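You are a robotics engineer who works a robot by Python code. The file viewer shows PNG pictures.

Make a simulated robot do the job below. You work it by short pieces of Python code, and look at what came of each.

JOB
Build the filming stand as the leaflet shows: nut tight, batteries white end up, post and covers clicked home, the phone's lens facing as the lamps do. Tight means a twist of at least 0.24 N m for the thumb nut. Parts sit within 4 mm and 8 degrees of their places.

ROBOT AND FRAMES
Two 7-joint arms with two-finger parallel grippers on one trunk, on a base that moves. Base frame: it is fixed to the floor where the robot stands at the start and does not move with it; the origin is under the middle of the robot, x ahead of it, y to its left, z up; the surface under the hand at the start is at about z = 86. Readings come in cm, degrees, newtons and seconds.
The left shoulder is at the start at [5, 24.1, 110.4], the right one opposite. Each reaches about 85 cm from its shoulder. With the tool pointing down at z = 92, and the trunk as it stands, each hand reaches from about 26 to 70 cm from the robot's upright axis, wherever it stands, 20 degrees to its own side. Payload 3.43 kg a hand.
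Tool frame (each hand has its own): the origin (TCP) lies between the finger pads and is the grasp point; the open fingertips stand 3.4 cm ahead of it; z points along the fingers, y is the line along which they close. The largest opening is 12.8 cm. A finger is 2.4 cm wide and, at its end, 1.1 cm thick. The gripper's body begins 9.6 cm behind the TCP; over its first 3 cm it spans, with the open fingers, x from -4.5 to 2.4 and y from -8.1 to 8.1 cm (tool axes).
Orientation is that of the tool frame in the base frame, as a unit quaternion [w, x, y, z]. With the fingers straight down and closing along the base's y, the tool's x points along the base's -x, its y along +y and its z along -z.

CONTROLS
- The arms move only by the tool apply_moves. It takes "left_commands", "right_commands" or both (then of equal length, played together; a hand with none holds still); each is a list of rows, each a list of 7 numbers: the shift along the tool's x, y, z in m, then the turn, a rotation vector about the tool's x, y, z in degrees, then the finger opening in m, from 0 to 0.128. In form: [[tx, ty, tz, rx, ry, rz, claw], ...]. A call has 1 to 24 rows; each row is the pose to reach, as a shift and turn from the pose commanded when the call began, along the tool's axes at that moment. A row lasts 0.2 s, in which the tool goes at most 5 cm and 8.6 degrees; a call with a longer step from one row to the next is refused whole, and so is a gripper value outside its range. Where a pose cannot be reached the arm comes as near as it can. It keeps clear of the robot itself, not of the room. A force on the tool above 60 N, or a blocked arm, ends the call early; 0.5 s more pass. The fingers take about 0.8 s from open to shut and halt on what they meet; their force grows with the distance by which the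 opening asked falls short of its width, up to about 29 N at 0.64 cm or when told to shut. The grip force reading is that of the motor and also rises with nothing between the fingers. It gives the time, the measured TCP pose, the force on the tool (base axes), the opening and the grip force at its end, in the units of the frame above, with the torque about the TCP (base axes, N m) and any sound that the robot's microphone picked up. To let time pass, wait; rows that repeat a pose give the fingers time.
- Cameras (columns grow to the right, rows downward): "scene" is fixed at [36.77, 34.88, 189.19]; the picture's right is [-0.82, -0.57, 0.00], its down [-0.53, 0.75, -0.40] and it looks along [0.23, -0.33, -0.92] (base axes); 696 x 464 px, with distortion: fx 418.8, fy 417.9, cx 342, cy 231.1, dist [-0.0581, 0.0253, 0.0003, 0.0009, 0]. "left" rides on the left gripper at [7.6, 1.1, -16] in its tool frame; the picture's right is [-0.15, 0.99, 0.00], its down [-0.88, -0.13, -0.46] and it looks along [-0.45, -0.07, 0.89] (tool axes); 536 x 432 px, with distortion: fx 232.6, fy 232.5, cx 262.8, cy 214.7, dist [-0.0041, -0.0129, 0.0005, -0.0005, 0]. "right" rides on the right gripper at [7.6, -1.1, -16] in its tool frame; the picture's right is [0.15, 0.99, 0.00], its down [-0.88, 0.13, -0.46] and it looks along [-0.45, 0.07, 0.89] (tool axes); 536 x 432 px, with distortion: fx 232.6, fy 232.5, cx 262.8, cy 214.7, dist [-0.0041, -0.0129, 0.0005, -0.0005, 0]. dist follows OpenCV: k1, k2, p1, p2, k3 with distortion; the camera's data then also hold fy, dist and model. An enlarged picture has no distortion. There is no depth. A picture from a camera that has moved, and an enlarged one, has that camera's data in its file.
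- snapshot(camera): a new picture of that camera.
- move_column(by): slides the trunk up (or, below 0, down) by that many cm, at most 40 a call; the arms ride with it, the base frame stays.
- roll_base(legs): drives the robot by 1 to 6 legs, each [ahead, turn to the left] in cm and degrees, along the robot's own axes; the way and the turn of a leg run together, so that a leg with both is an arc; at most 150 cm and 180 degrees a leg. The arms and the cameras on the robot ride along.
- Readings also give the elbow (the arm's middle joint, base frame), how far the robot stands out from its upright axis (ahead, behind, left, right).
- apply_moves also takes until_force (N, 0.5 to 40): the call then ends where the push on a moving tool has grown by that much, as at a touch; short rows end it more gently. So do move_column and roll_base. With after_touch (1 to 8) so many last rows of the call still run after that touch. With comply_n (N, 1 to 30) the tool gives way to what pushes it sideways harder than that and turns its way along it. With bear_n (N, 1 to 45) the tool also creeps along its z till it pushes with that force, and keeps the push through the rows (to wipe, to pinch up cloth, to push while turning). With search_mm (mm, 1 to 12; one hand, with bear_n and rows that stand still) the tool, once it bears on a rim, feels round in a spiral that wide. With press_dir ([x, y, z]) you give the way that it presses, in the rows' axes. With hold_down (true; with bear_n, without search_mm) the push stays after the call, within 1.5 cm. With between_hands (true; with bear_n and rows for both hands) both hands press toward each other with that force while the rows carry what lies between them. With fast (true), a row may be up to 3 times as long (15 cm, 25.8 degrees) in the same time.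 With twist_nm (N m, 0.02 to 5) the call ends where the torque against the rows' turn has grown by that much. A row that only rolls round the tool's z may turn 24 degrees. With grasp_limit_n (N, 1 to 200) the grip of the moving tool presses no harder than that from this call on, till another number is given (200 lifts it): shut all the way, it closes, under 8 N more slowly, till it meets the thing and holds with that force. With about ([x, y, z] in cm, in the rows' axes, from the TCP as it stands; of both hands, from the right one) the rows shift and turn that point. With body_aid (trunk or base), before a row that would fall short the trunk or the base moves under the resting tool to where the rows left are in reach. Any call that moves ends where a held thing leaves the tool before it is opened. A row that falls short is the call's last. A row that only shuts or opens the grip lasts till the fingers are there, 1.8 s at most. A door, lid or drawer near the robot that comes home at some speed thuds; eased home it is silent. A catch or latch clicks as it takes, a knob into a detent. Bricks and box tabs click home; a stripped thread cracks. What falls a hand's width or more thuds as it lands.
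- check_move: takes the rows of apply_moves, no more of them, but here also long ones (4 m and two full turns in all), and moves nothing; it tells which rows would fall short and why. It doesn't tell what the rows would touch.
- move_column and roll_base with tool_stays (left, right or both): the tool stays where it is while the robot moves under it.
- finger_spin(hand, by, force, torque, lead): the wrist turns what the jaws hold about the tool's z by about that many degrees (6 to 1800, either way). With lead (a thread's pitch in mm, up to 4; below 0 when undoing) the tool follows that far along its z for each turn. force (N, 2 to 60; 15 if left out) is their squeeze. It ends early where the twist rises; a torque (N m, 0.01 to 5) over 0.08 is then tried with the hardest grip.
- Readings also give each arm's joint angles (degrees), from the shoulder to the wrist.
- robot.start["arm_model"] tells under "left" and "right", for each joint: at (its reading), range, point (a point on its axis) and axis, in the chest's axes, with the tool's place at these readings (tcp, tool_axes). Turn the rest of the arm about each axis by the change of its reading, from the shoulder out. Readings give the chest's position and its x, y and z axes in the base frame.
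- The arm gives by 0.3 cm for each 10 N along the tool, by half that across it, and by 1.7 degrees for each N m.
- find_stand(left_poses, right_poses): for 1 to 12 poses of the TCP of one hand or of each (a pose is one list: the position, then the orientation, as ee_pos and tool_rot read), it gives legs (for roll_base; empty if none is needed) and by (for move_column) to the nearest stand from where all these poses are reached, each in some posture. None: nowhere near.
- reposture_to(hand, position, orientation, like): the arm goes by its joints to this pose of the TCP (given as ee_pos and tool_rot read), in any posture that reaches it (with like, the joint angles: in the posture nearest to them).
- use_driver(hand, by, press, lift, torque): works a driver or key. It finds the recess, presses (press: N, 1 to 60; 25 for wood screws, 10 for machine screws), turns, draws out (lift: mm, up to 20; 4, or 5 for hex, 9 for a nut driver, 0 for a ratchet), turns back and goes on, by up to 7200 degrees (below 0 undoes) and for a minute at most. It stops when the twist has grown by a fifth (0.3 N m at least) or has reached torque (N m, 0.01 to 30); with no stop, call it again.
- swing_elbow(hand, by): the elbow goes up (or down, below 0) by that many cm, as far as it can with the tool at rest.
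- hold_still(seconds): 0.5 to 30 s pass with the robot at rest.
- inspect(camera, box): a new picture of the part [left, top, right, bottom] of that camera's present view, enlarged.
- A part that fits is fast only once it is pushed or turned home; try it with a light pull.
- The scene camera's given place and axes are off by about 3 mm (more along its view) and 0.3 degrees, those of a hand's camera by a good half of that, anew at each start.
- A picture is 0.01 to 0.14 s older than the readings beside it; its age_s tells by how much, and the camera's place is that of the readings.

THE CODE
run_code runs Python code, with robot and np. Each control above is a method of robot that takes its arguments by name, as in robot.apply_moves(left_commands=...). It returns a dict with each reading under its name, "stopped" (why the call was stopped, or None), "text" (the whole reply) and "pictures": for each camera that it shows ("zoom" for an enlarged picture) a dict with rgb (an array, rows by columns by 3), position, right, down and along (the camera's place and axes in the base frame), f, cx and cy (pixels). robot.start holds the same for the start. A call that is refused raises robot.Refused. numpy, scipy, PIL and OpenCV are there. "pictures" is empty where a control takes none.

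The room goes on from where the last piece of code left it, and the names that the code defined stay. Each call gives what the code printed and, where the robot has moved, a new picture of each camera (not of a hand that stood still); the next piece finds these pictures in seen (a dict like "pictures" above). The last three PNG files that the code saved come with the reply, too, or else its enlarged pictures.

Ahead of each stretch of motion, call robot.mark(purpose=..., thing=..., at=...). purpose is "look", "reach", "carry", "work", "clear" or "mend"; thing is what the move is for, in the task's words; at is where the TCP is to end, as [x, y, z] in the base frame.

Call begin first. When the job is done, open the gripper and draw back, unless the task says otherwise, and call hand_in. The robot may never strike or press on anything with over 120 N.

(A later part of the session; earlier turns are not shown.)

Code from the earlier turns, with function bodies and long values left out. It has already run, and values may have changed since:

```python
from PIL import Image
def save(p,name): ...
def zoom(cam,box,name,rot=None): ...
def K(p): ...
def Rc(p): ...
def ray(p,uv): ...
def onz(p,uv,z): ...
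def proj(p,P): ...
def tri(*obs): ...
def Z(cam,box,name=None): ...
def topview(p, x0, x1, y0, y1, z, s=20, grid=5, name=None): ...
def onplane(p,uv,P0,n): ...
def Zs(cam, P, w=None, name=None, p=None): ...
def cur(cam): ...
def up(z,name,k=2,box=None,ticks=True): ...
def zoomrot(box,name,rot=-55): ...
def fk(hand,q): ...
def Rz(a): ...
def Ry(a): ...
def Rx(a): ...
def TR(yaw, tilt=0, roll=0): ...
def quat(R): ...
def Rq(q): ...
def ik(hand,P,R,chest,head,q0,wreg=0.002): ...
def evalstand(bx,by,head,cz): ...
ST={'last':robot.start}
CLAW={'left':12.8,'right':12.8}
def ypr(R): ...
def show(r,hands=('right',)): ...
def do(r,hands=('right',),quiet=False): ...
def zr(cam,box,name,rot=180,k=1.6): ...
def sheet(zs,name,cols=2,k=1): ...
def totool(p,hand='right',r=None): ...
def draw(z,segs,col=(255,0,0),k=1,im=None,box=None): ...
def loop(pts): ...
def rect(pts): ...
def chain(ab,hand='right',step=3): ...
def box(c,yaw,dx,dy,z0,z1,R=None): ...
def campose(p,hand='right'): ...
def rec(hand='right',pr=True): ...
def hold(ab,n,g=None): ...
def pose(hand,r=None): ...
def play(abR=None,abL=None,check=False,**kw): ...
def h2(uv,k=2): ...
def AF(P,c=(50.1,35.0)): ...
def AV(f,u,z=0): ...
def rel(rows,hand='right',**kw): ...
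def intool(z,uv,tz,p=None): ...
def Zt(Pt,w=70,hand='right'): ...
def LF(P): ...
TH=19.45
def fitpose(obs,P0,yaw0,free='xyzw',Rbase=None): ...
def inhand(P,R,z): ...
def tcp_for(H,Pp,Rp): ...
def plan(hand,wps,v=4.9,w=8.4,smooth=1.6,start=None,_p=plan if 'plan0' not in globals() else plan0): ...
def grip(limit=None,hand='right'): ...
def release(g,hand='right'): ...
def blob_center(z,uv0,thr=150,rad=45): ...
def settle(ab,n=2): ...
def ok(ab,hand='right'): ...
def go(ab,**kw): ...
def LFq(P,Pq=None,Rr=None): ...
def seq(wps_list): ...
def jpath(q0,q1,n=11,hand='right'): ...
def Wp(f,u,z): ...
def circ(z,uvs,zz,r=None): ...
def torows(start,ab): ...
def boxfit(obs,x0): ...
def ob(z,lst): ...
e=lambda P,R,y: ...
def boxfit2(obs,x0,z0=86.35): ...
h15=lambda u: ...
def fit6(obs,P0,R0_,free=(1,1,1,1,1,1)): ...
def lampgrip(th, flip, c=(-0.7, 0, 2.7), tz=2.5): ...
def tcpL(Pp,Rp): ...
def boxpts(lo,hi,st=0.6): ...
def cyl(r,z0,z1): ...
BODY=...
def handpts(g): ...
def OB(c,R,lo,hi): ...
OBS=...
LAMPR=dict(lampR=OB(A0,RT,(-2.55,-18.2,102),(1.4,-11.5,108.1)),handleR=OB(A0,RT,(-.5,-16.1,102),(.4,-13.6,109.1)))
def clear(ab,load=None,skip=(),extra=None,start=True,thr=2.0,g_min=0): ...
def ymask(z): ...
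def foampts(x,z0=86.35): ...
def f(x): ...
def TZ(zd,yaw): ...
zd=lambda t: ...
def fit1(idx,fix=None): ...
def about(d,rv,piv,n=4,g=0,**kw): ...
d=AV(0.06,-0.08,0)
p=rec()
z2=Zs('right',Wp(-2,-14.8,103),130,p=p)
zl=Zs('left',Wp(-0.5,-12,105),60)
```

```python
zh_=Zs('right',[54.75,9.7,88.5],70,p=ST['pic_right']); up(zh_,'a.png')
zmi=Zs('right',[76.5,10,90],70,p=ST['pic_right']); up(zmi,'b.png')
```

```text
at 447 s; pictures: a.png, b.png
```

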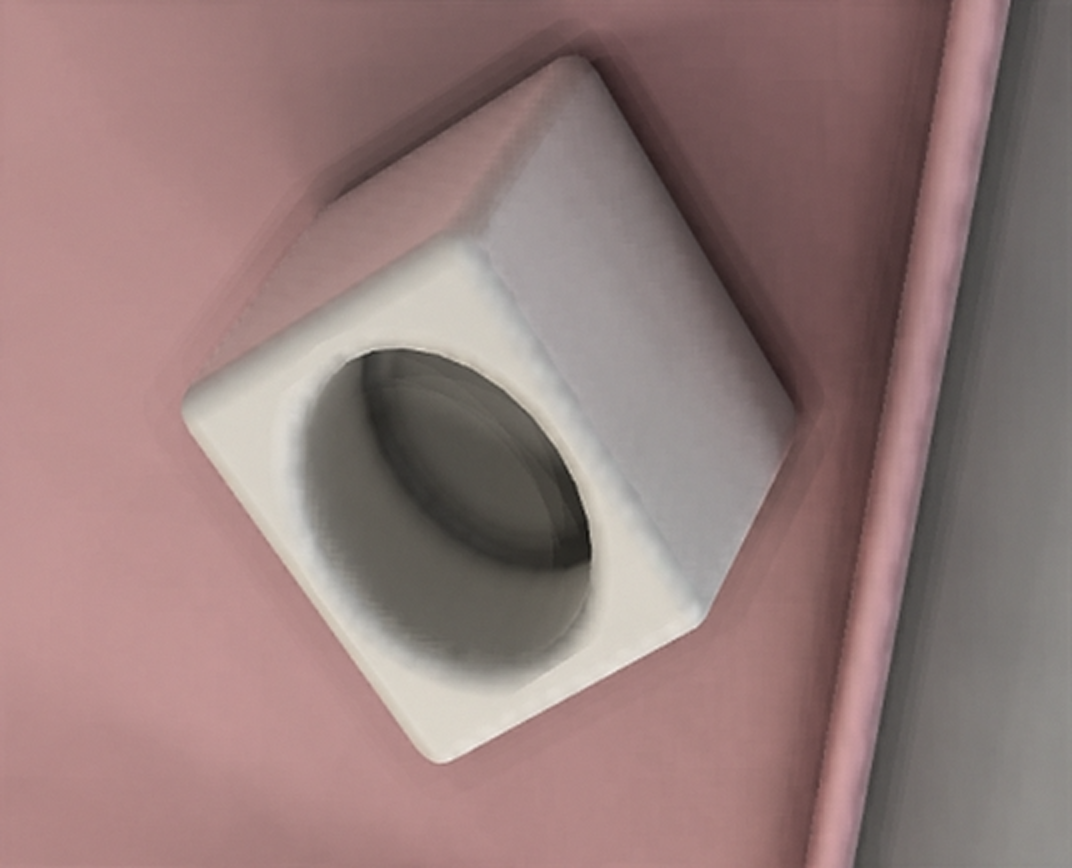

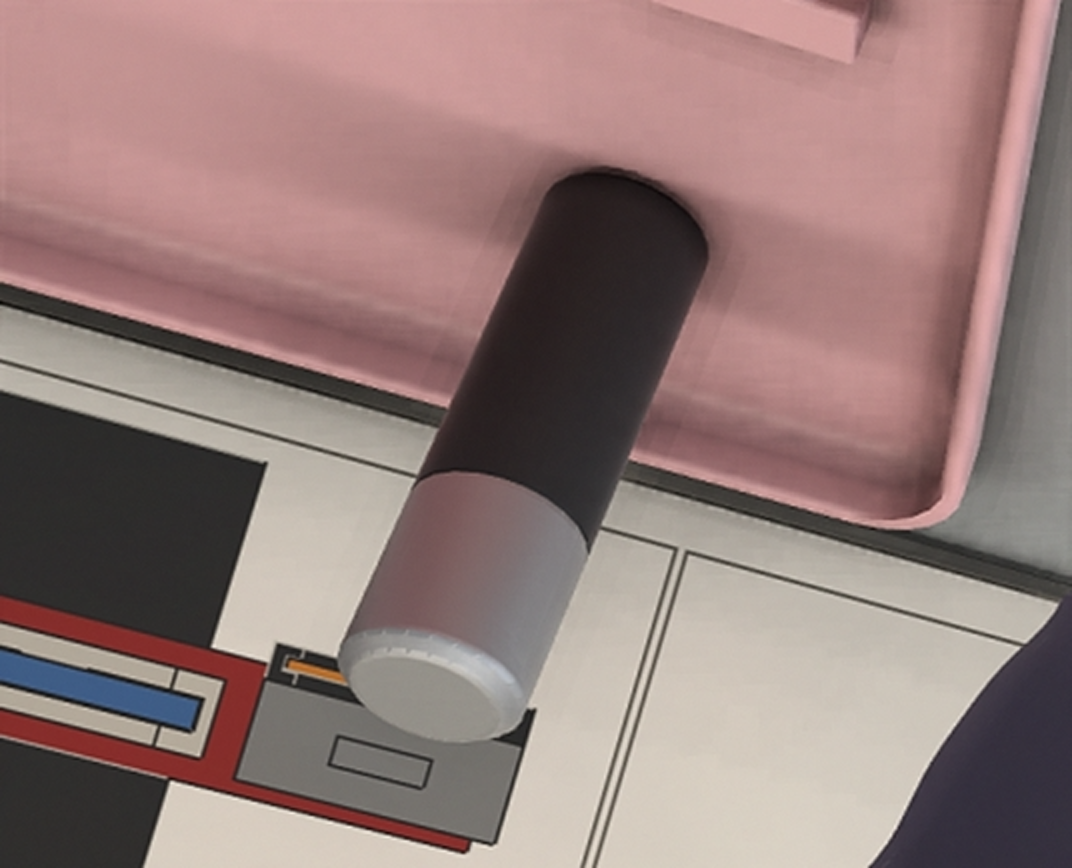

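```python
print(rect([onz(zh_,h2(u),89.85) for u in [(466,222),(175,404),(436,772),(708,622)]]))
pts=[onz(zh_,h2(u),89.85) for u in [(466,222),(175,404),(436,772),(708,622)]]; print(np.round(pts,2))
oh=ob(zh_,[((466,222),(-1,1,1)),((175,404),(-1,-1,1)),((436,772),(1,-1,1)),((708,622),(1,1,1)),((575,45),(-1,1,0)),((803,415),(1,1,0)),((318,210),(-1,-1,0))])
xh=boxfit2(oh,[54.75,9.7,48,2.75,2.75,3.5])
zs_=Zs('scene',[55,9.5,88.5],60); up(zs_,'a.png',k=1.5)
```

```text
(array([54.87,  9.39, 89.85]), array([2.75, 2.75, 2.69, 2.74]), array([-37.6, -38.1, -37.5, -39.3]), -38.12)
[[52.92  9.16 89.85]
 [55.1   7.48 89.85]
 [56.79  9.65 89.85]
 [54.65 11.28 89.85]]
[54.87  9.37 52.42  2.73  2.68  3.48] 2.11
at 447 s; pictures: a.png
```

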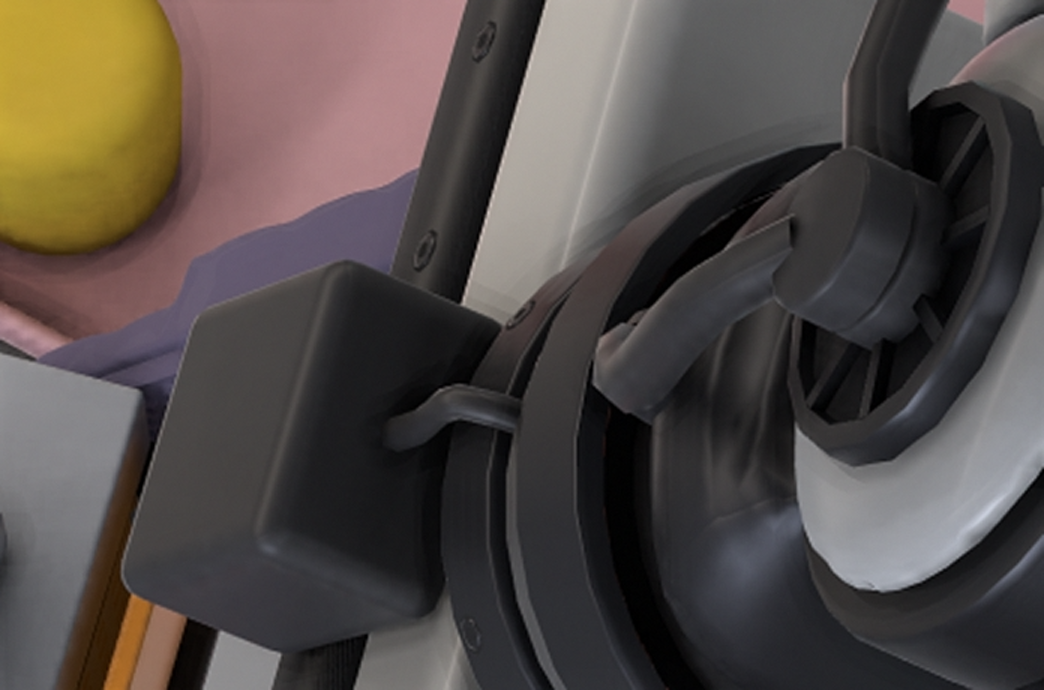

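```python
OBS.update(LAMPR)
P,R=pose('right'); print(P,ypr(R), AF(P))
for k in ('holder','foam','mic','phone','cradle'):
    c,Rr,lo,hi=OBS[k]; print(k,c,np.round(np.degrees(np.arctan2(Rr[1,0],Rr[0,0])),1),lo,hi)
sc=cur('scene')
z=Zs('scene',[54.85,9.45,89],w=116); up(z,'a.png',2)
Image.fromarray(np.asarray(cur('right')['rgb']).astype(np.uint8)).resize((1072,864)).save('b.png')
Image.fromarray(np.asarray(sc['rgb']).astype(np.uint8)).resize((1392,928)).save('c.png')
```

```text
[ 53.02479398  19.96331888 106.75131291] [19.79902929 28.56625109  0.33967651] [ -2.25 -15.15 106.75]
holder [54.75  9.7   0.  ] -41.8 [-1.38 -1.38 86.  ] [ 1.38  1.38 89.85]
foam [62.6 10.   0. ] 6.0 [-1.83 -1.83 86.  ] [ 1.83  1.83 91.1 ]
mic [76.5 10.   0. ] 6.0 [-0.9 -0.9 86. ] [ 0.9  0.9 93.6]
phone [67.03 -5.4   0.  ] 6.0 [-0.45 -3.55 86.  ] [  0.45   3.55 101.  ]
cradle [50.1 35.   0. ] 19.5 [ -1.1    2.55 102.  ] [  1.1   10.65 107.25]
at 447 s; pictures: a.png, b.png, c.png
```

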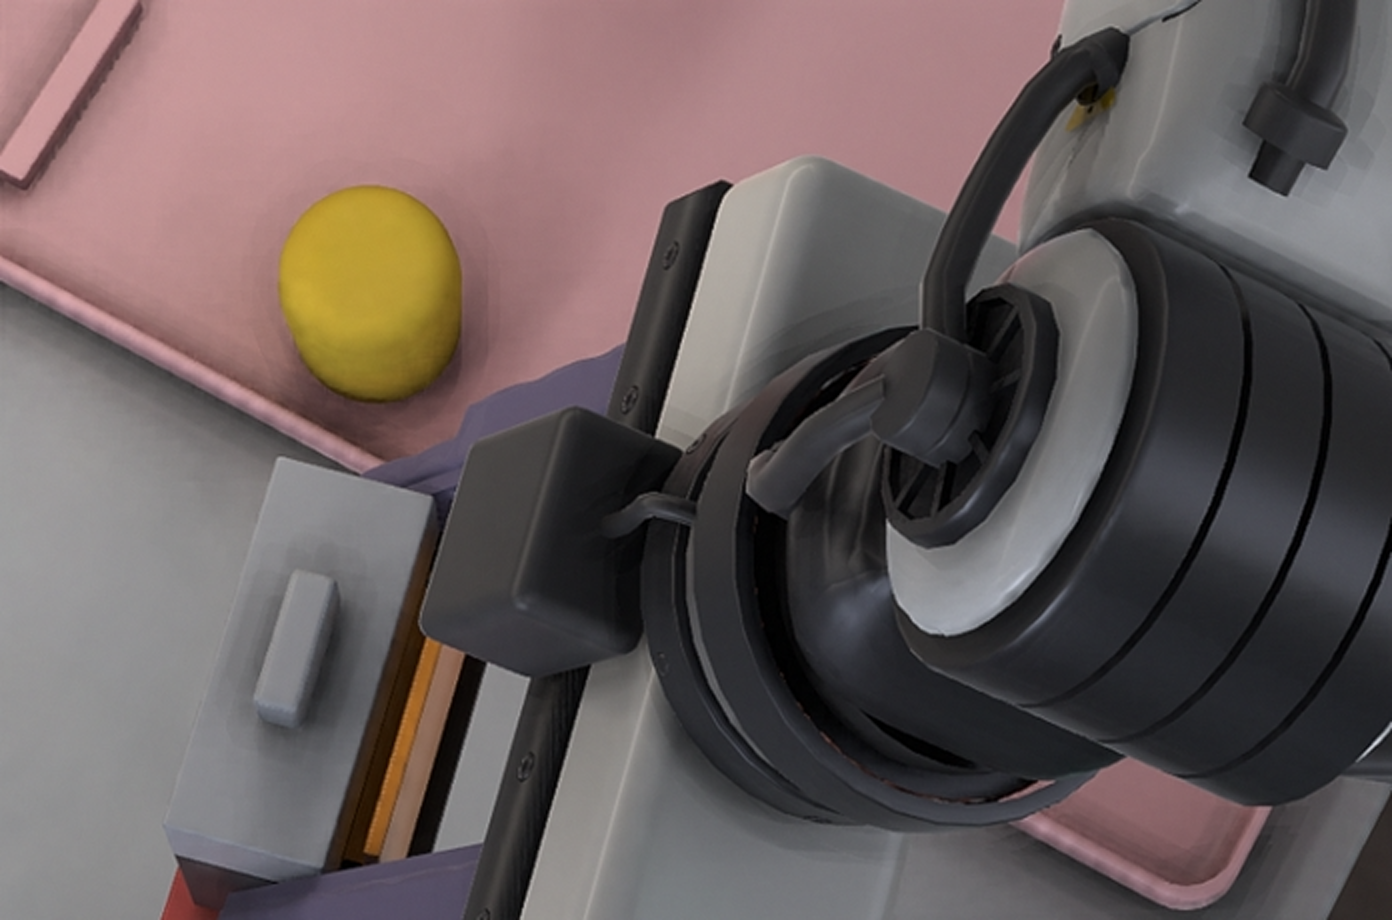

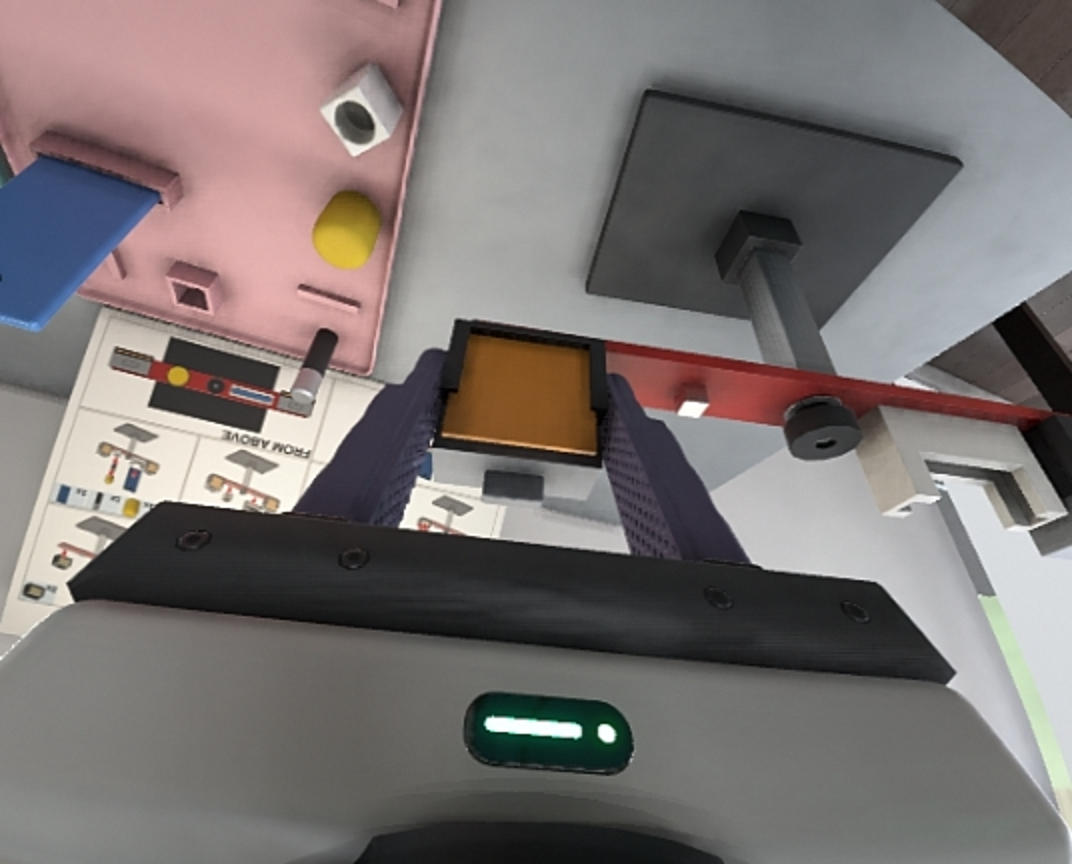

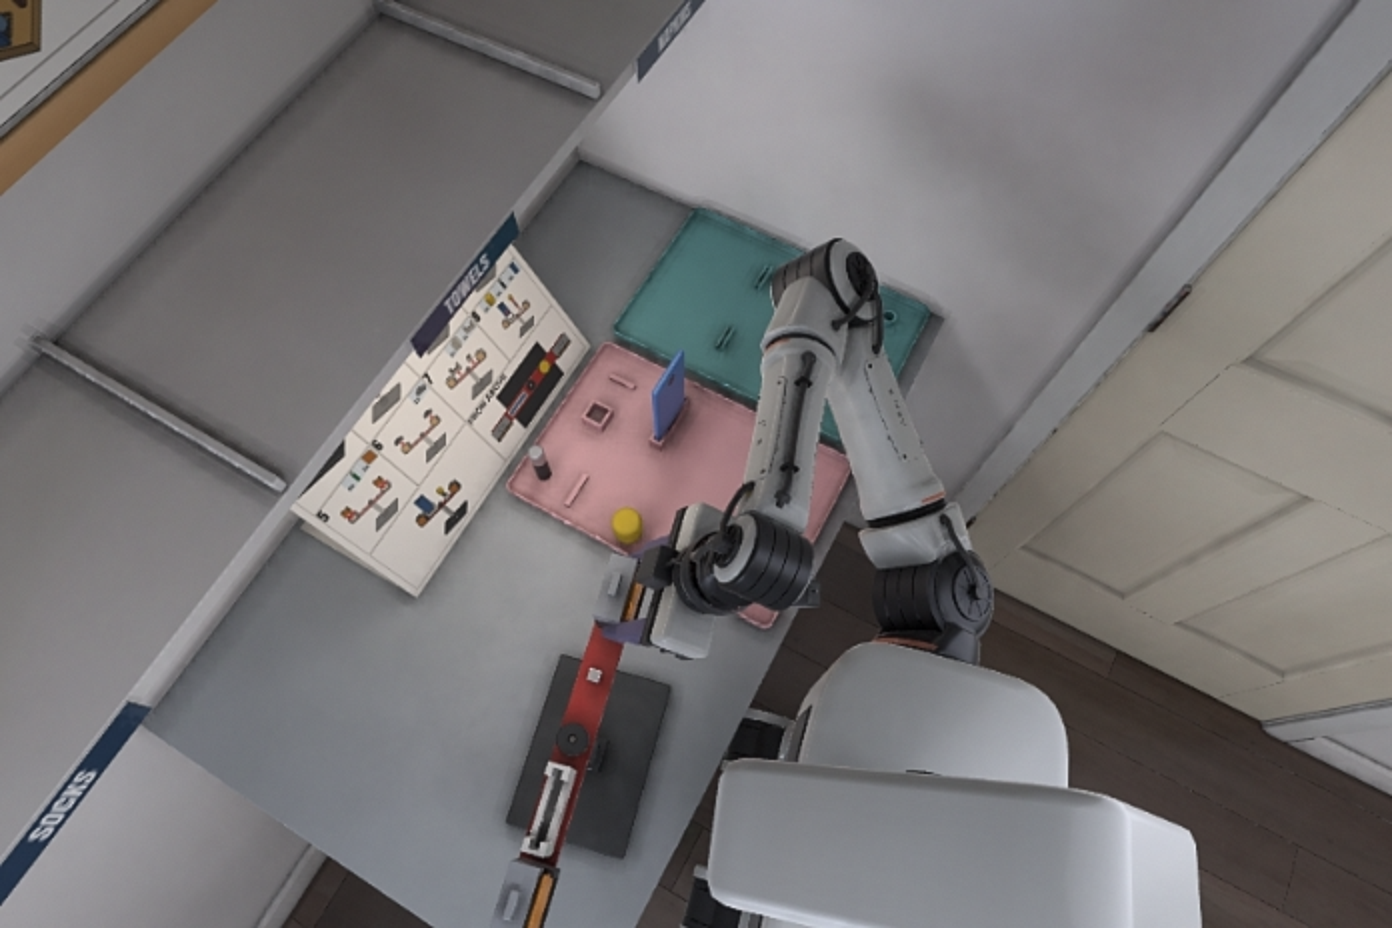

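```python
pr=cur('right'); ST['pic_right']=pr
zh=Zs('right',[54.85,9.45,88.8],w=70,p=pr); up(zh,'a.png',2)
pegP=Wp(0.02,-6.55,103.2)
zp=Zs('right',pegP,w=70,p=pr); up(zp,'b.png',2)
zs=Zs('scene',pegP,w=80); up(zs,'c.png',2)
print(np.asarray(zh['rgb']).shape,np.asarray(zs['rgb']).shape, pegP)
print(BODY.min(0),BODY.max(0))
```

```text
(434, 536, 3) (460, 696, 3) [ 52.29990465  28.83045224 103.2       ]
[ -5.3  -8.1 -29. ] [10.   8.1 -9.6]
at 447 s; pictures: a.png, b.png, c.png
```

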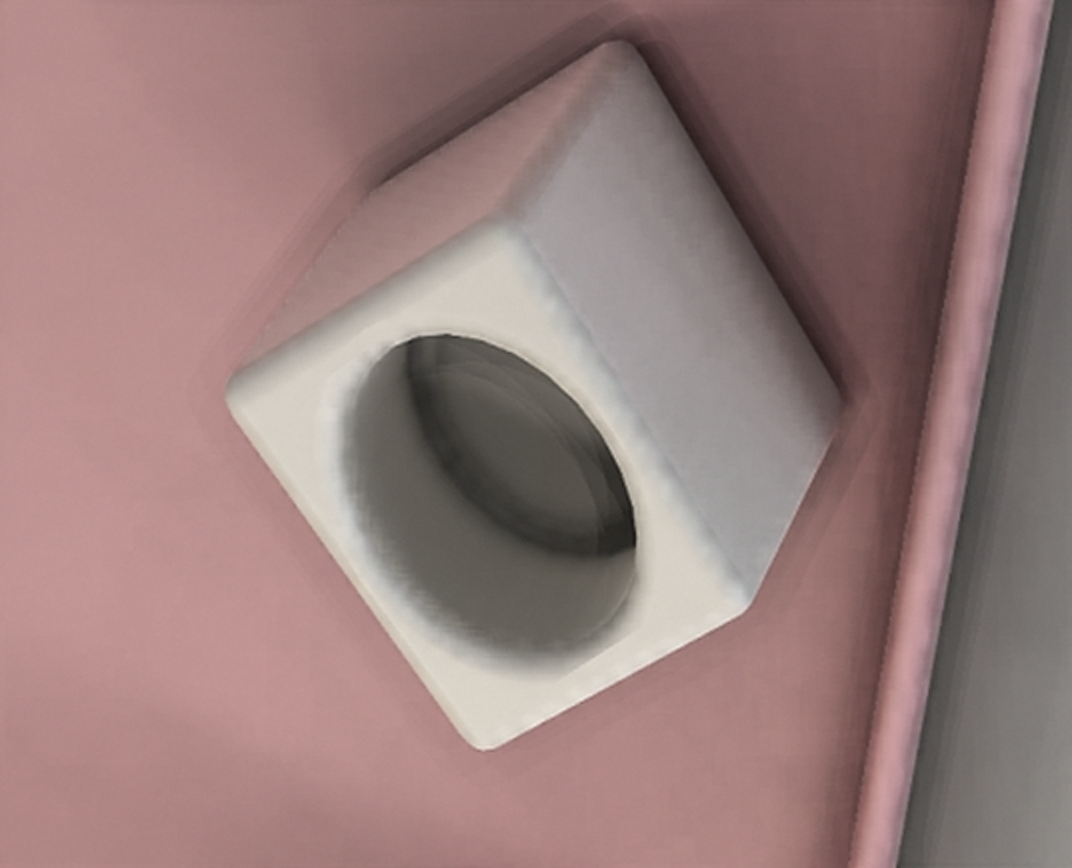

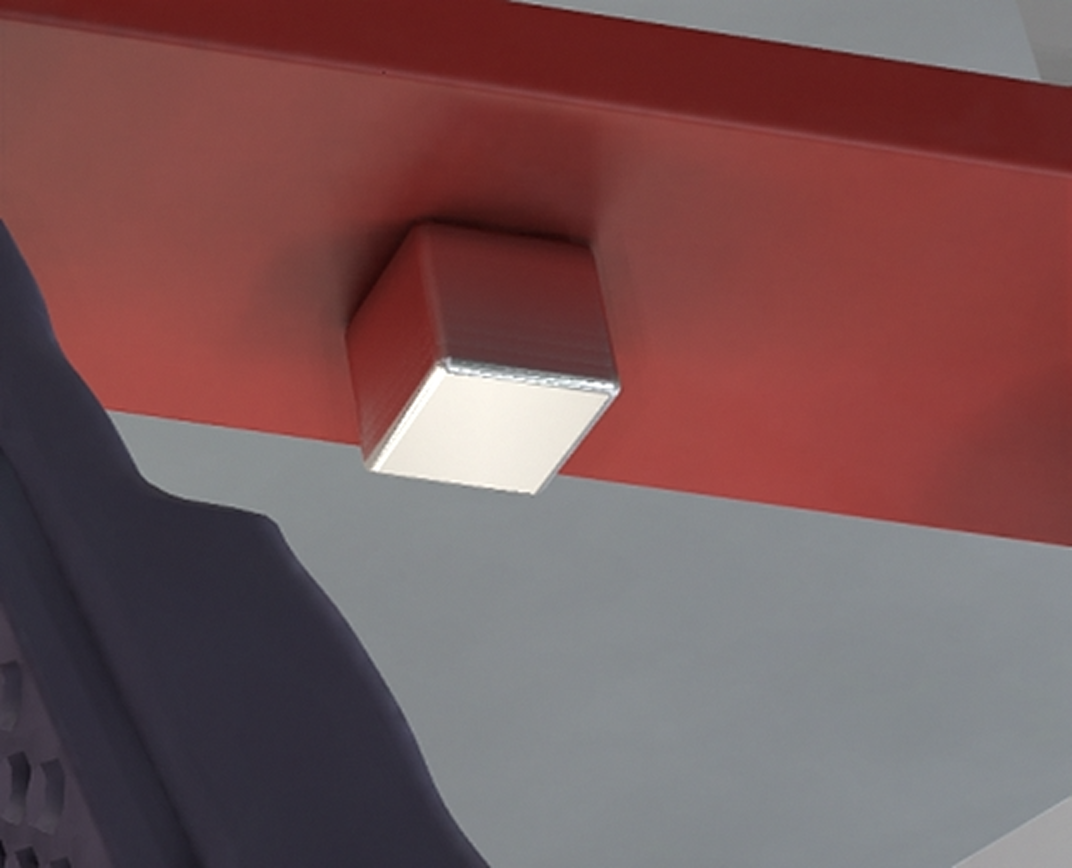

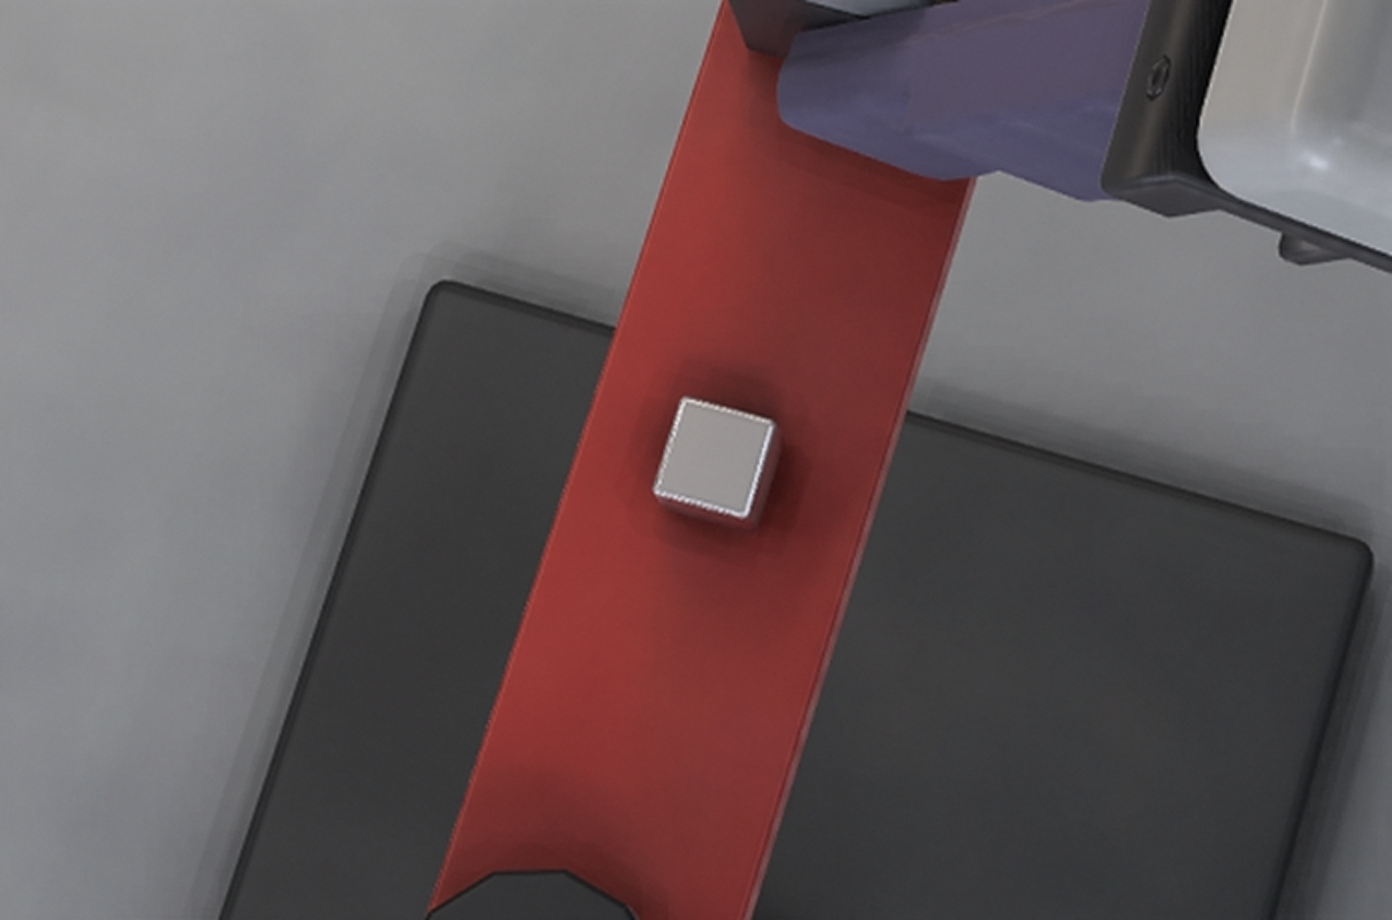

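```python
tc=[onz(zh,h2(u),89.85) for u in [(220,392),(508,205),(754,607),(483,758)]]
print(np.round(tc,2)); print(rect(tc))
print([onz(zh,h2(u),86.35).round(2) for u in [(620,32),(849,405),(372,188)]])
print(circ(zh,[(440,334),(530,365),(600,425),(636,520),(620,615),(540,675),(440,635),(360,530),(337,440),(380,355)],89.85))
pc=[onz(zs,h2(u),103.4) for u in [(682,397),(779,419),(749,520),(653,495)]]
print(rect(pc), AF(np.mean(pc,0)))
pc=[onz(zp,h2(u),103.4) for u in [(440,358),(622,385),(538,495),(364,470)]]
print(rect(pc), AF(np.mean(pc,0)))
print(tri((zs,h2((716,458))),(zp,h2((491,428)))))
```

```text
[[55.11  7.49 89.85]
 [52.91  9.14 89.85]
 [54.64 11.29 89.85]
 [56.78  9.66 89.85]]
(array([54.86,  9.4 , 89.85]), array([2.75, 2.76, 2.69, 2.74]), array([-36.9, -38.9, -37.3, -37.6]), -37.68)
[array([53.04,  9.06, 86.35]), array([54.64, 11.25, 86.35]), array([54.99,  7.54, 86.35])]
(array([54.9235978 ,  9.38891608, 89.85      ]), np.float64(1.096), np.float64(0.055))
(array([ 52.16,  28.76, 103.4 ]), array([1.19, 1.21, 1.18, 1.17]), array([22.6, 20.3, 20.9, 20.7]), 21.1) [ -0.13  -6.57 103.4 ]
(array([ 52.22,  28.29, 103.4 ]), array([1.15, 1.16, 1.15, 1.16]), array([18.8, 19.6, 19. , 19.8]), 19.31) [ -0.23  -7.03 103.4 ]
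(array([ 52.34,  28.66, 103.1 ]), [0.15, 0.15])
at 447 s; pictures: none, as the robot has not moved
```

```python
HC=np.array([54.87,9.39,0]); OBS['holder']=OB(HC,Rz(52.3),[-1.38,-1.38,86],[1.38,1.38,89.85])
P,R=pose('right')
Pb=P-R[:,2]*6.0
TILT=5
Rh=TR(52.3,TILT)
# grasp point: pad contact about 1.6 below the holder's top
Cg=HC+[0,0,88.6]
Pg=Cg-Rh[:,2]*2.75
print('grasp TCP',Pg,'tips',Pg+Rh[:,2]*3.4)
Ph=Pg-Rh[:,2]*3.0
CL=CLAW['right']; CLAW['right']=8.0
ab=plan('right',[dict(P=Pb,g=8.0,v=3.0),dict(P=Pb+AV(-2.0,-2.0,1.0),g=7.5),dict(P=Wp(-7.5,-24,108),R=TR(40,14),g=5),dict(P=Ph+[-1.0,-0.8,6],R=Rh,g=4.4),dict(P=Ph,g=4.4,v=3.5)])
print(len(ab))
for a in ab: print(AF(a[0]),np.round(ypr(a[1]),1),round(a[2],1))
clear(ab,thr=3.0)
print(ok(ab))
ab2=ab+plan('right',[dict(P=Pg,g=4.4)],start=ab[-1][:2])
clear([a[:2]+(4.4,) for a in ab2[len(ab)-1:]],start=False,thr=3.0)
CLAW['right']=CL
```

```text
grasp TCP [54.72343024  9.20036089 91.33953542] tips [54.90464376  9.43482379 87.95247345]
11
[ -2.69 -15.16 107.57] [19.8 28.6  0.3] 8.0
[ -3.9  -15.18 109.78] [19.8 28.6  0.3] 8.0
[ -5.69 -16.08 111.94] [20.1 28.4  0.3] 7.8
[ -7.06 -18.29 112.06] [23.6 26.  -0.1] 7.1
[ -7.31 -20.58 110.53] [30.1 21.3 -0.5] 6.3
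[ -7.39 -22.79 108.78] [36.6 16.5 -0.4] 5.5
[ -6.98 -24.58 105.92] [43.2 11.7 -0.2] 4.9
[ -6.06 -25.82 101.96] [49.3  7.2 -0.2] 4.5
[ -5.25 -26.26  98.28] [52.2  5.1 -0. ] 4.4
[ -4.67 -26.08  95.39] [52.3  5.   0. ] 4.4
[ -4.45 -26.01  94.33] [52.3  5.   0. ] 4.4
clearance [(0.0, 'lampR', 'finger', 'row 2.25'), (0.82, 'bar', 'finger', 'row 0.00'), (1.24, 'holder', 'finger', 'row 11.00'), (2.39, 'handleR', 'finger', 'row 1.75'), (2.83, 'pegRi', 'finger', 'row 0.00'), (2.85, 'foam', 'finger', 'row 11.00')]
True
clearance [(0.82, 'holder', 'finger', 'row 1.25'), (1.45, 'table', 'finger', 'row 3.00'), (2.48, 'foam', 'finger', 'row 3.00')]
at 447 s; pictures: scene
```

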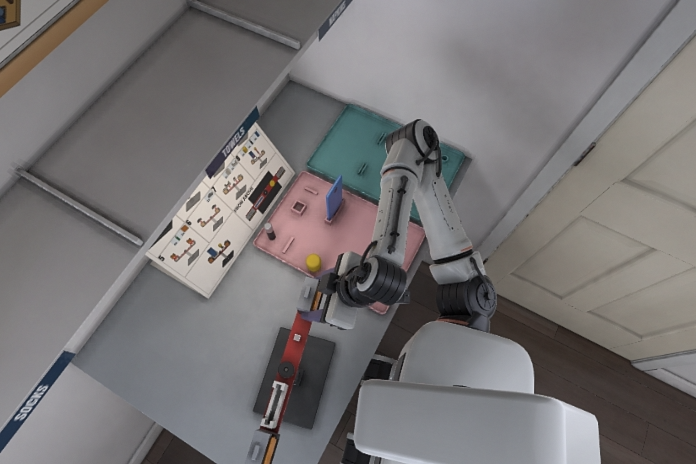

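```python
OBS['lampR']=OB([50.1,35,0],Rz(TH),[-2.55,-18.45,102],[1.4,-11.7,108.1])
def rowclear(ab,keys,load=None,start=True):
    P0,R0_=pose('right'); s=([(P0,R0_,CLAW['right'])] if start else [])+list(ab)
    for i,(P,R,g) in enumerate(s):
        o=[]
        for k in keys:
            c,Rr,lo,hi=OBS[k]; sets=[handpts(g),BODY]+([load] if load is not None else [])
            o.append([round(float(np.linalg.norm(np.maximum(np.maximum(lo-((pt@R.T+P-c)@Rr),((pt@R.T+P-c)@Rr)-hi),0),axis=1).min()),1) for pt in sets])
        print(i,AF(P),np.round(ypr(R),0),round(g,1),dict(zip(keys,o)))
CL=CLAW['right']; CLAW['right']=8.2
Pb=P-R[:,2]*4.0
ab=plan('right',[dict(P=Pb,g=8.2,v=3.0),dict(P=Pb+AV(-4.2,0,2.2),g=8.2,v=4),dict(P=Wp(-9.3,-19,112),R=TR(24,24),g=7.0),dict(P=Wp(-8.5,-25,107),R=TR(42,12),g=5),dict(P=Ph+[-1.0,-0.8,5],R=Rh,g=4.4),dict(P=Ph,g=4.4,v=3.5)])
rowclear(ab,['lampR','bar'])
clear(ab[3:],start=False,thr=3.0); clear(ab,thr=1.0)
print(ok(ab))
CLAW['right']=CL
```

```text
0 [ -2.25 -15.15 106.75] [20. 29.  0.] 8.2 {'lampR': [0.6, 8.2], 'bar': [0.8, 13.6]}
1 [ -2.69 -15.16 107.56] [20. 29.  0.] 8.2 {'lampR': [0.6, 9.2], 'bar': [1.7, 14.6]}
2 [ -4.15 -15.18 109.65] [20. 29.  0.] 8.2 {'lampR': [0.6, 11.7], 'bar': [4.1, 17.1]}
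3 [ -6.78 -15.46 111.56] [20. 28.  0.] 8.1 {'lampR': [1.9, 14.6], 'bar': [7.0, 20.0]}
4 [ -8.79 -17.69 111.93] [23. 25. -0.] 7.4 {'lampR': [4.1, 15.8], 'bar': [8.4, 21.2]}
5 [ -9.07 -20.67 110.59] [29. 21. -0.] 6.4 {'lampR': [4.7, 14.6], 'bar': [7.7, 20.0]}
6 [ -8.77 -22.95 108.71] [36. 16. -0.] 5.7 {'lampR': [5.1, 12.7], 'bar': [6.7, 18.2]}
7 [ -8.11 -24.82 106.15] [42. 12. -0.] 5.0 {'lampR': [5.7, 10.2], 'bar': [6.4, 15.6]}
8 [ -6.74 -25.88 102.22] [48.  8. -0.] 4.6 {'lampR': [6.1, 6.5], 'bar': [6.6, 11.5]}
9 [ -5.45 -26.25  98.28] [52.  5. -0.] 4.4 {'lampR': [5.9, 4.1], 'bar': [6.4, 7.6]}
10 [ -4.7  -26.1   95.37] [52.  5.  0.] 4.4 {'lampR': [5.5, 3.8], 'bar': [6.0, 5.1]}
11 [ -4.45 -26.01  94.33] [52.  5.  0.] 4.4 {'lampR': [5.2, 3.7], 'bar': [5.8, 4.4]}
clearance [(1.24, 'holder', 'finger', 'row 7.00'), (2.85, 'foam', 'finger', 'row 7.00')]
clearance [(0.47, 'lampR', 'finger', 'row 2.50'), (0.82, 'bar', 'finger', 'row 0.00')]
True
at 447 s; pictures: scene
```

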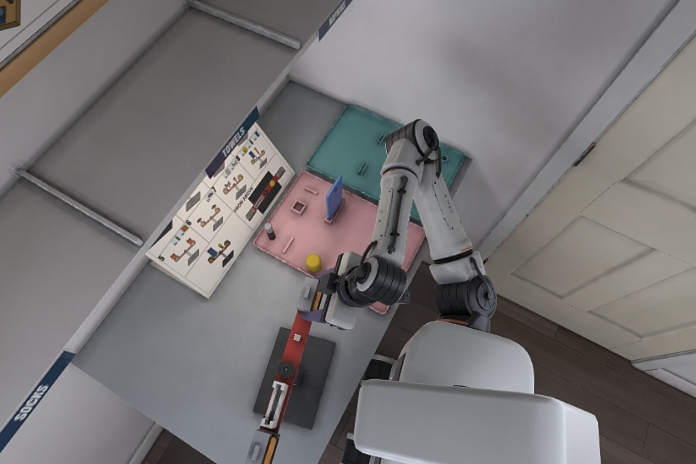

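```python
robot.mark(purpose='clear',thing='right lamp',at=[float(x) for x in Pb])
r=release(8.6)
zl=Zs('left',Wp(-0.5,-15,105),w=90); up(zl,'a.png',2)
zr=Zt([0,0,1],w=150); up(zr,'b.png',2)
```

```text
right t 448.1 P [ 52.92  19.98 106.87] ypr [19.59 28.14  0.43] F [0.2, 0.3, -0.5] M [0.0, -0.04, -0.02] gap 8.57 gf 0.1 q [122.9, 51.3, -76.2, 138.9, 105.5, -98.1, 88.4] elb [52.39, -11.76, 121.93]
TEXT ["right joints allow a turn about the tool's z of: [80.0, -260.0]", 'stops so far: 1, the hardest at 74 N']
at 448 s; pictures: scene, right, a.png, b.png
```

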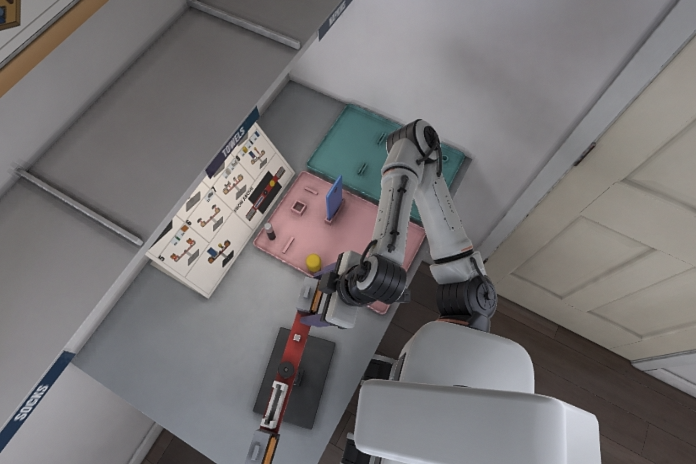

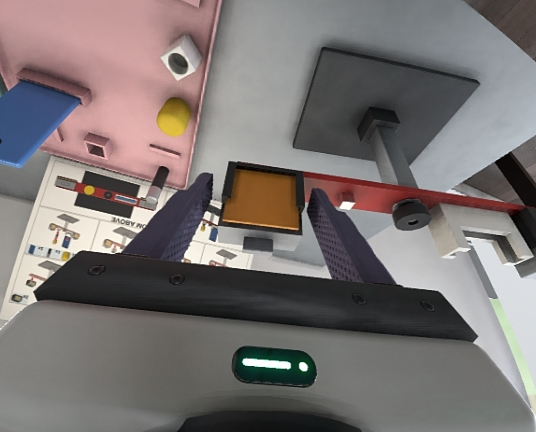

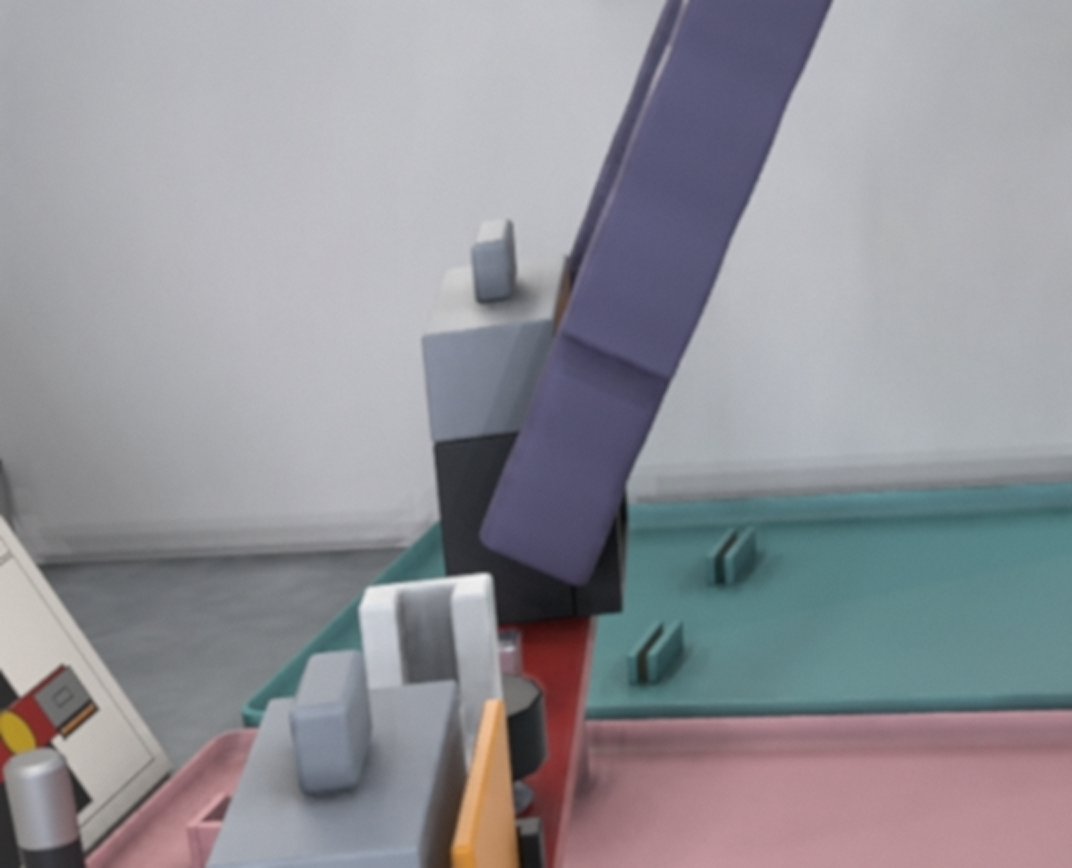

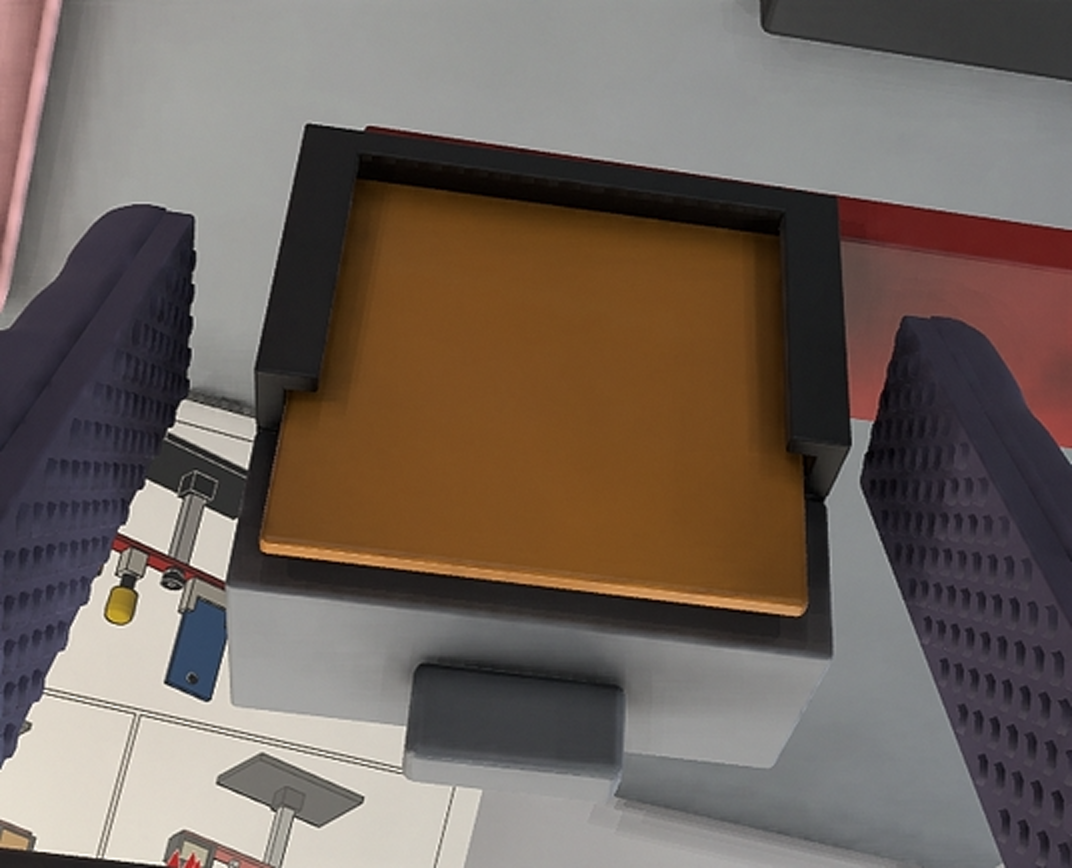

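```python
P,R=pose('right'); Pb=P-R[:,2]*4.0
ab=plan('right',[dict(P=Pb,g=8.6,v=3.0),dict(P=Pb+AV(-4.4,0,2.2),g=8.6,v=4),dict(P=Wp(-9.5,-19,112),R=TR(24,24),g=7.2),dict(P=Wp(-8.5,-25,107),R=TR(42,12),g=5),dict(P=Ph+[-1.0,-0.8,5],R=Rh,g=4.6),dict(P=Ph,g=4.6,v=3.5)])
c1=clear(ab[3:],start=False,thr=2.5); c2=clear(ab,thr=1.0)
assert min(c[0] for c in c2)>0.55 and all(c[1]!='lampR' for c in c1)
robot.mark(purpose='reach',thing='mic holder',at=[float(x) for x in Pg])
r=go(settle(ab,1))
pr=cur('right'); ST['pic_right']=pr
zh=Zs('right',[54.87,9.39,88.8],w=90,p=pr); up(zh,'a.png',2)
```

```text
clearance [(1.31, 'holder', 'finger', 'row 7.00')]
clearance [(0.78, 'lampR', 'finger', 'row 2.50'), (0.94, 'bar', 'finger', 'row 0.00')]
right t 450.7 P [54.16  9.05 94.28] ypr [51.99  4.71  0.25] F [0.3, -0.5, -1.7] M [-0.03, -0.03, -0.01] gap 4.6 gf 0.1 q [95.7, 77.5, -78.1, 137.7, 102.0, -96.5, 28.0] elb [46.06, -21.2, 111.54]
TEXT ["right joints allow a turn about the tool's z of: [140.0, -200.0]", 'stops so far: 1, the hardest at 74 N']
at 451 s; pictures: scene, right, a.png
```

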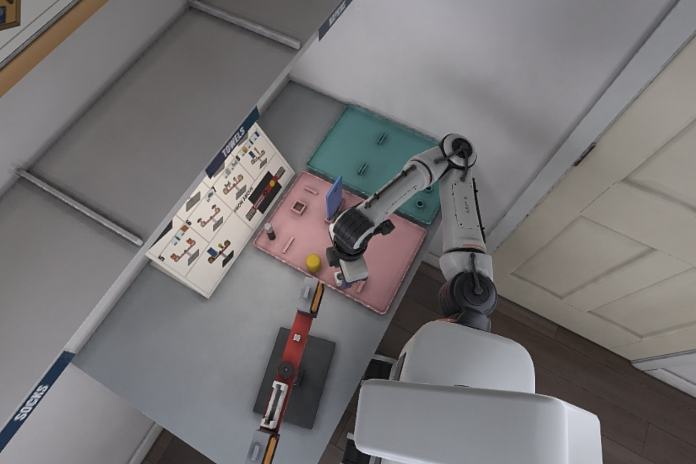

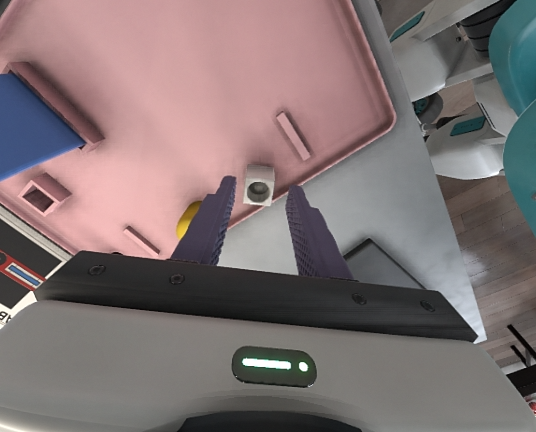

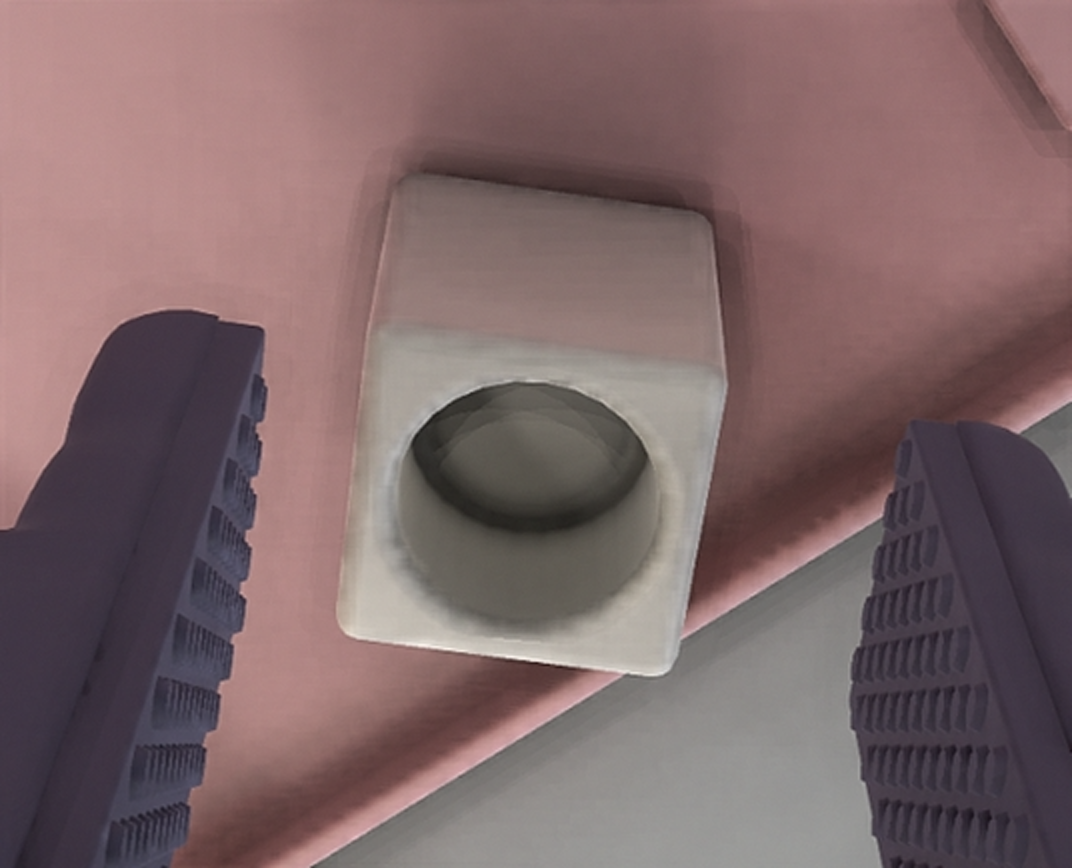

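```python
tc=[onz(zh,h2(u),89.8) for u in [(372,320),(729,368),(676,681),(334,636)]]
print(np.round(tc,2)); print(rect(tc))
print([onz(zh,h2(u),86.35).round(2) for u in [(400,170),(713,211)]])
a=1.36
Pq,Rq_=fitpose(ob(zh,[((372,320),(-a,-a,3.42)),((729,368),(-a,a,3.42)),((676,681),(a,a,3.42)),((334,636),(a,-a,3.42)),((400,170),(-a,-a,0.03)),((713,211),(-a,a,0.03))]),[54.87,9.39,86.35],52.3,'xyzw')
P,R=campose(zh); print(P,ypr(R)); print(R.T@(Pq+[0,0,2.25]-P))
print(pose('right')[0])
```

```text
[[55.21  7.59 89.8 ]
 [53.03  9.27 89.8 ]
 [54.71 11.49 89.8 ]
 [56.92  9.76 89.8 ]]
(array([54.97,  9.53, 89.8 ]), array([2.75, 2.79, 2.81, 2.77]), array([-37.6, -36.9, -38. , -38.3]), -37.7)
[array([55.23,  7.62, 86.35]), array([53.05,  9.28, 86.35])]
fit [54.89  9.4  86.7 ] yaw 52.40 p 0.00 r 0.00 rms px 0.87
[54.3304118   9.10314831 94.21896412] [52.02546757  4.77846225  0.31013198]
[-0.1343673  -0.28436784  5.2986535 ]
[54.16  9.05 94.28]
at 451 s; pictures: none, as the robot has not moved
```

```python
HC=np.array([54.93,9.46,0]); OBS['holder']=OB(HC,Rz(52.3),[-1.38,-1.38,86],[1.38,1.38,89.85])
Pg=HC+[0,0,88.6]-Rh@np.array([0.047,0.02,2.75])
P,R=pose('right'); Pest=np.array([54.40,9.06,94.27]); off=P-Pest
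ab=plan('right',[dict(P=Pg+off,R=Rh,g=4.2,v=2.0)])
clear(ab,thr=2.5)
r=go(settle(ab,1),until_force=8)
pr=cur('right'); ST['pic_right']=pr
zh=Zt([0,0,2.75],w=90); up(zh,'a.png',2); print(Pg,campose(zh)[0])
```

```text
clearance [(0.55, 'holder', 'finger', 'row 3.00'), (1.46, 'table', 'finger', 'row 4.00')]
right t 452.3 P [54.88  9.23 91.47] ypr [52.5   4.61  0.28] F [0.3, -0.4, 0.3] M [0.0, -0.02, 0.03] gap 4.24 gf 0.1 q [91.7, 77.6, -80.6, 137.6, 96.7, -92.9, 26.6] elb [46.12, -21.5, 110.86]
TEXT ["right joints allow a turn about the tool's z of: [140.0, -190.0]", 'stops so far: 1, the hardest at 74 N']
[54.82788711  9.29517635 91.34363174] [54.79172789  9.31656324 91.4561358 ]
at 452 s; pictures: scene, right, a.png
```

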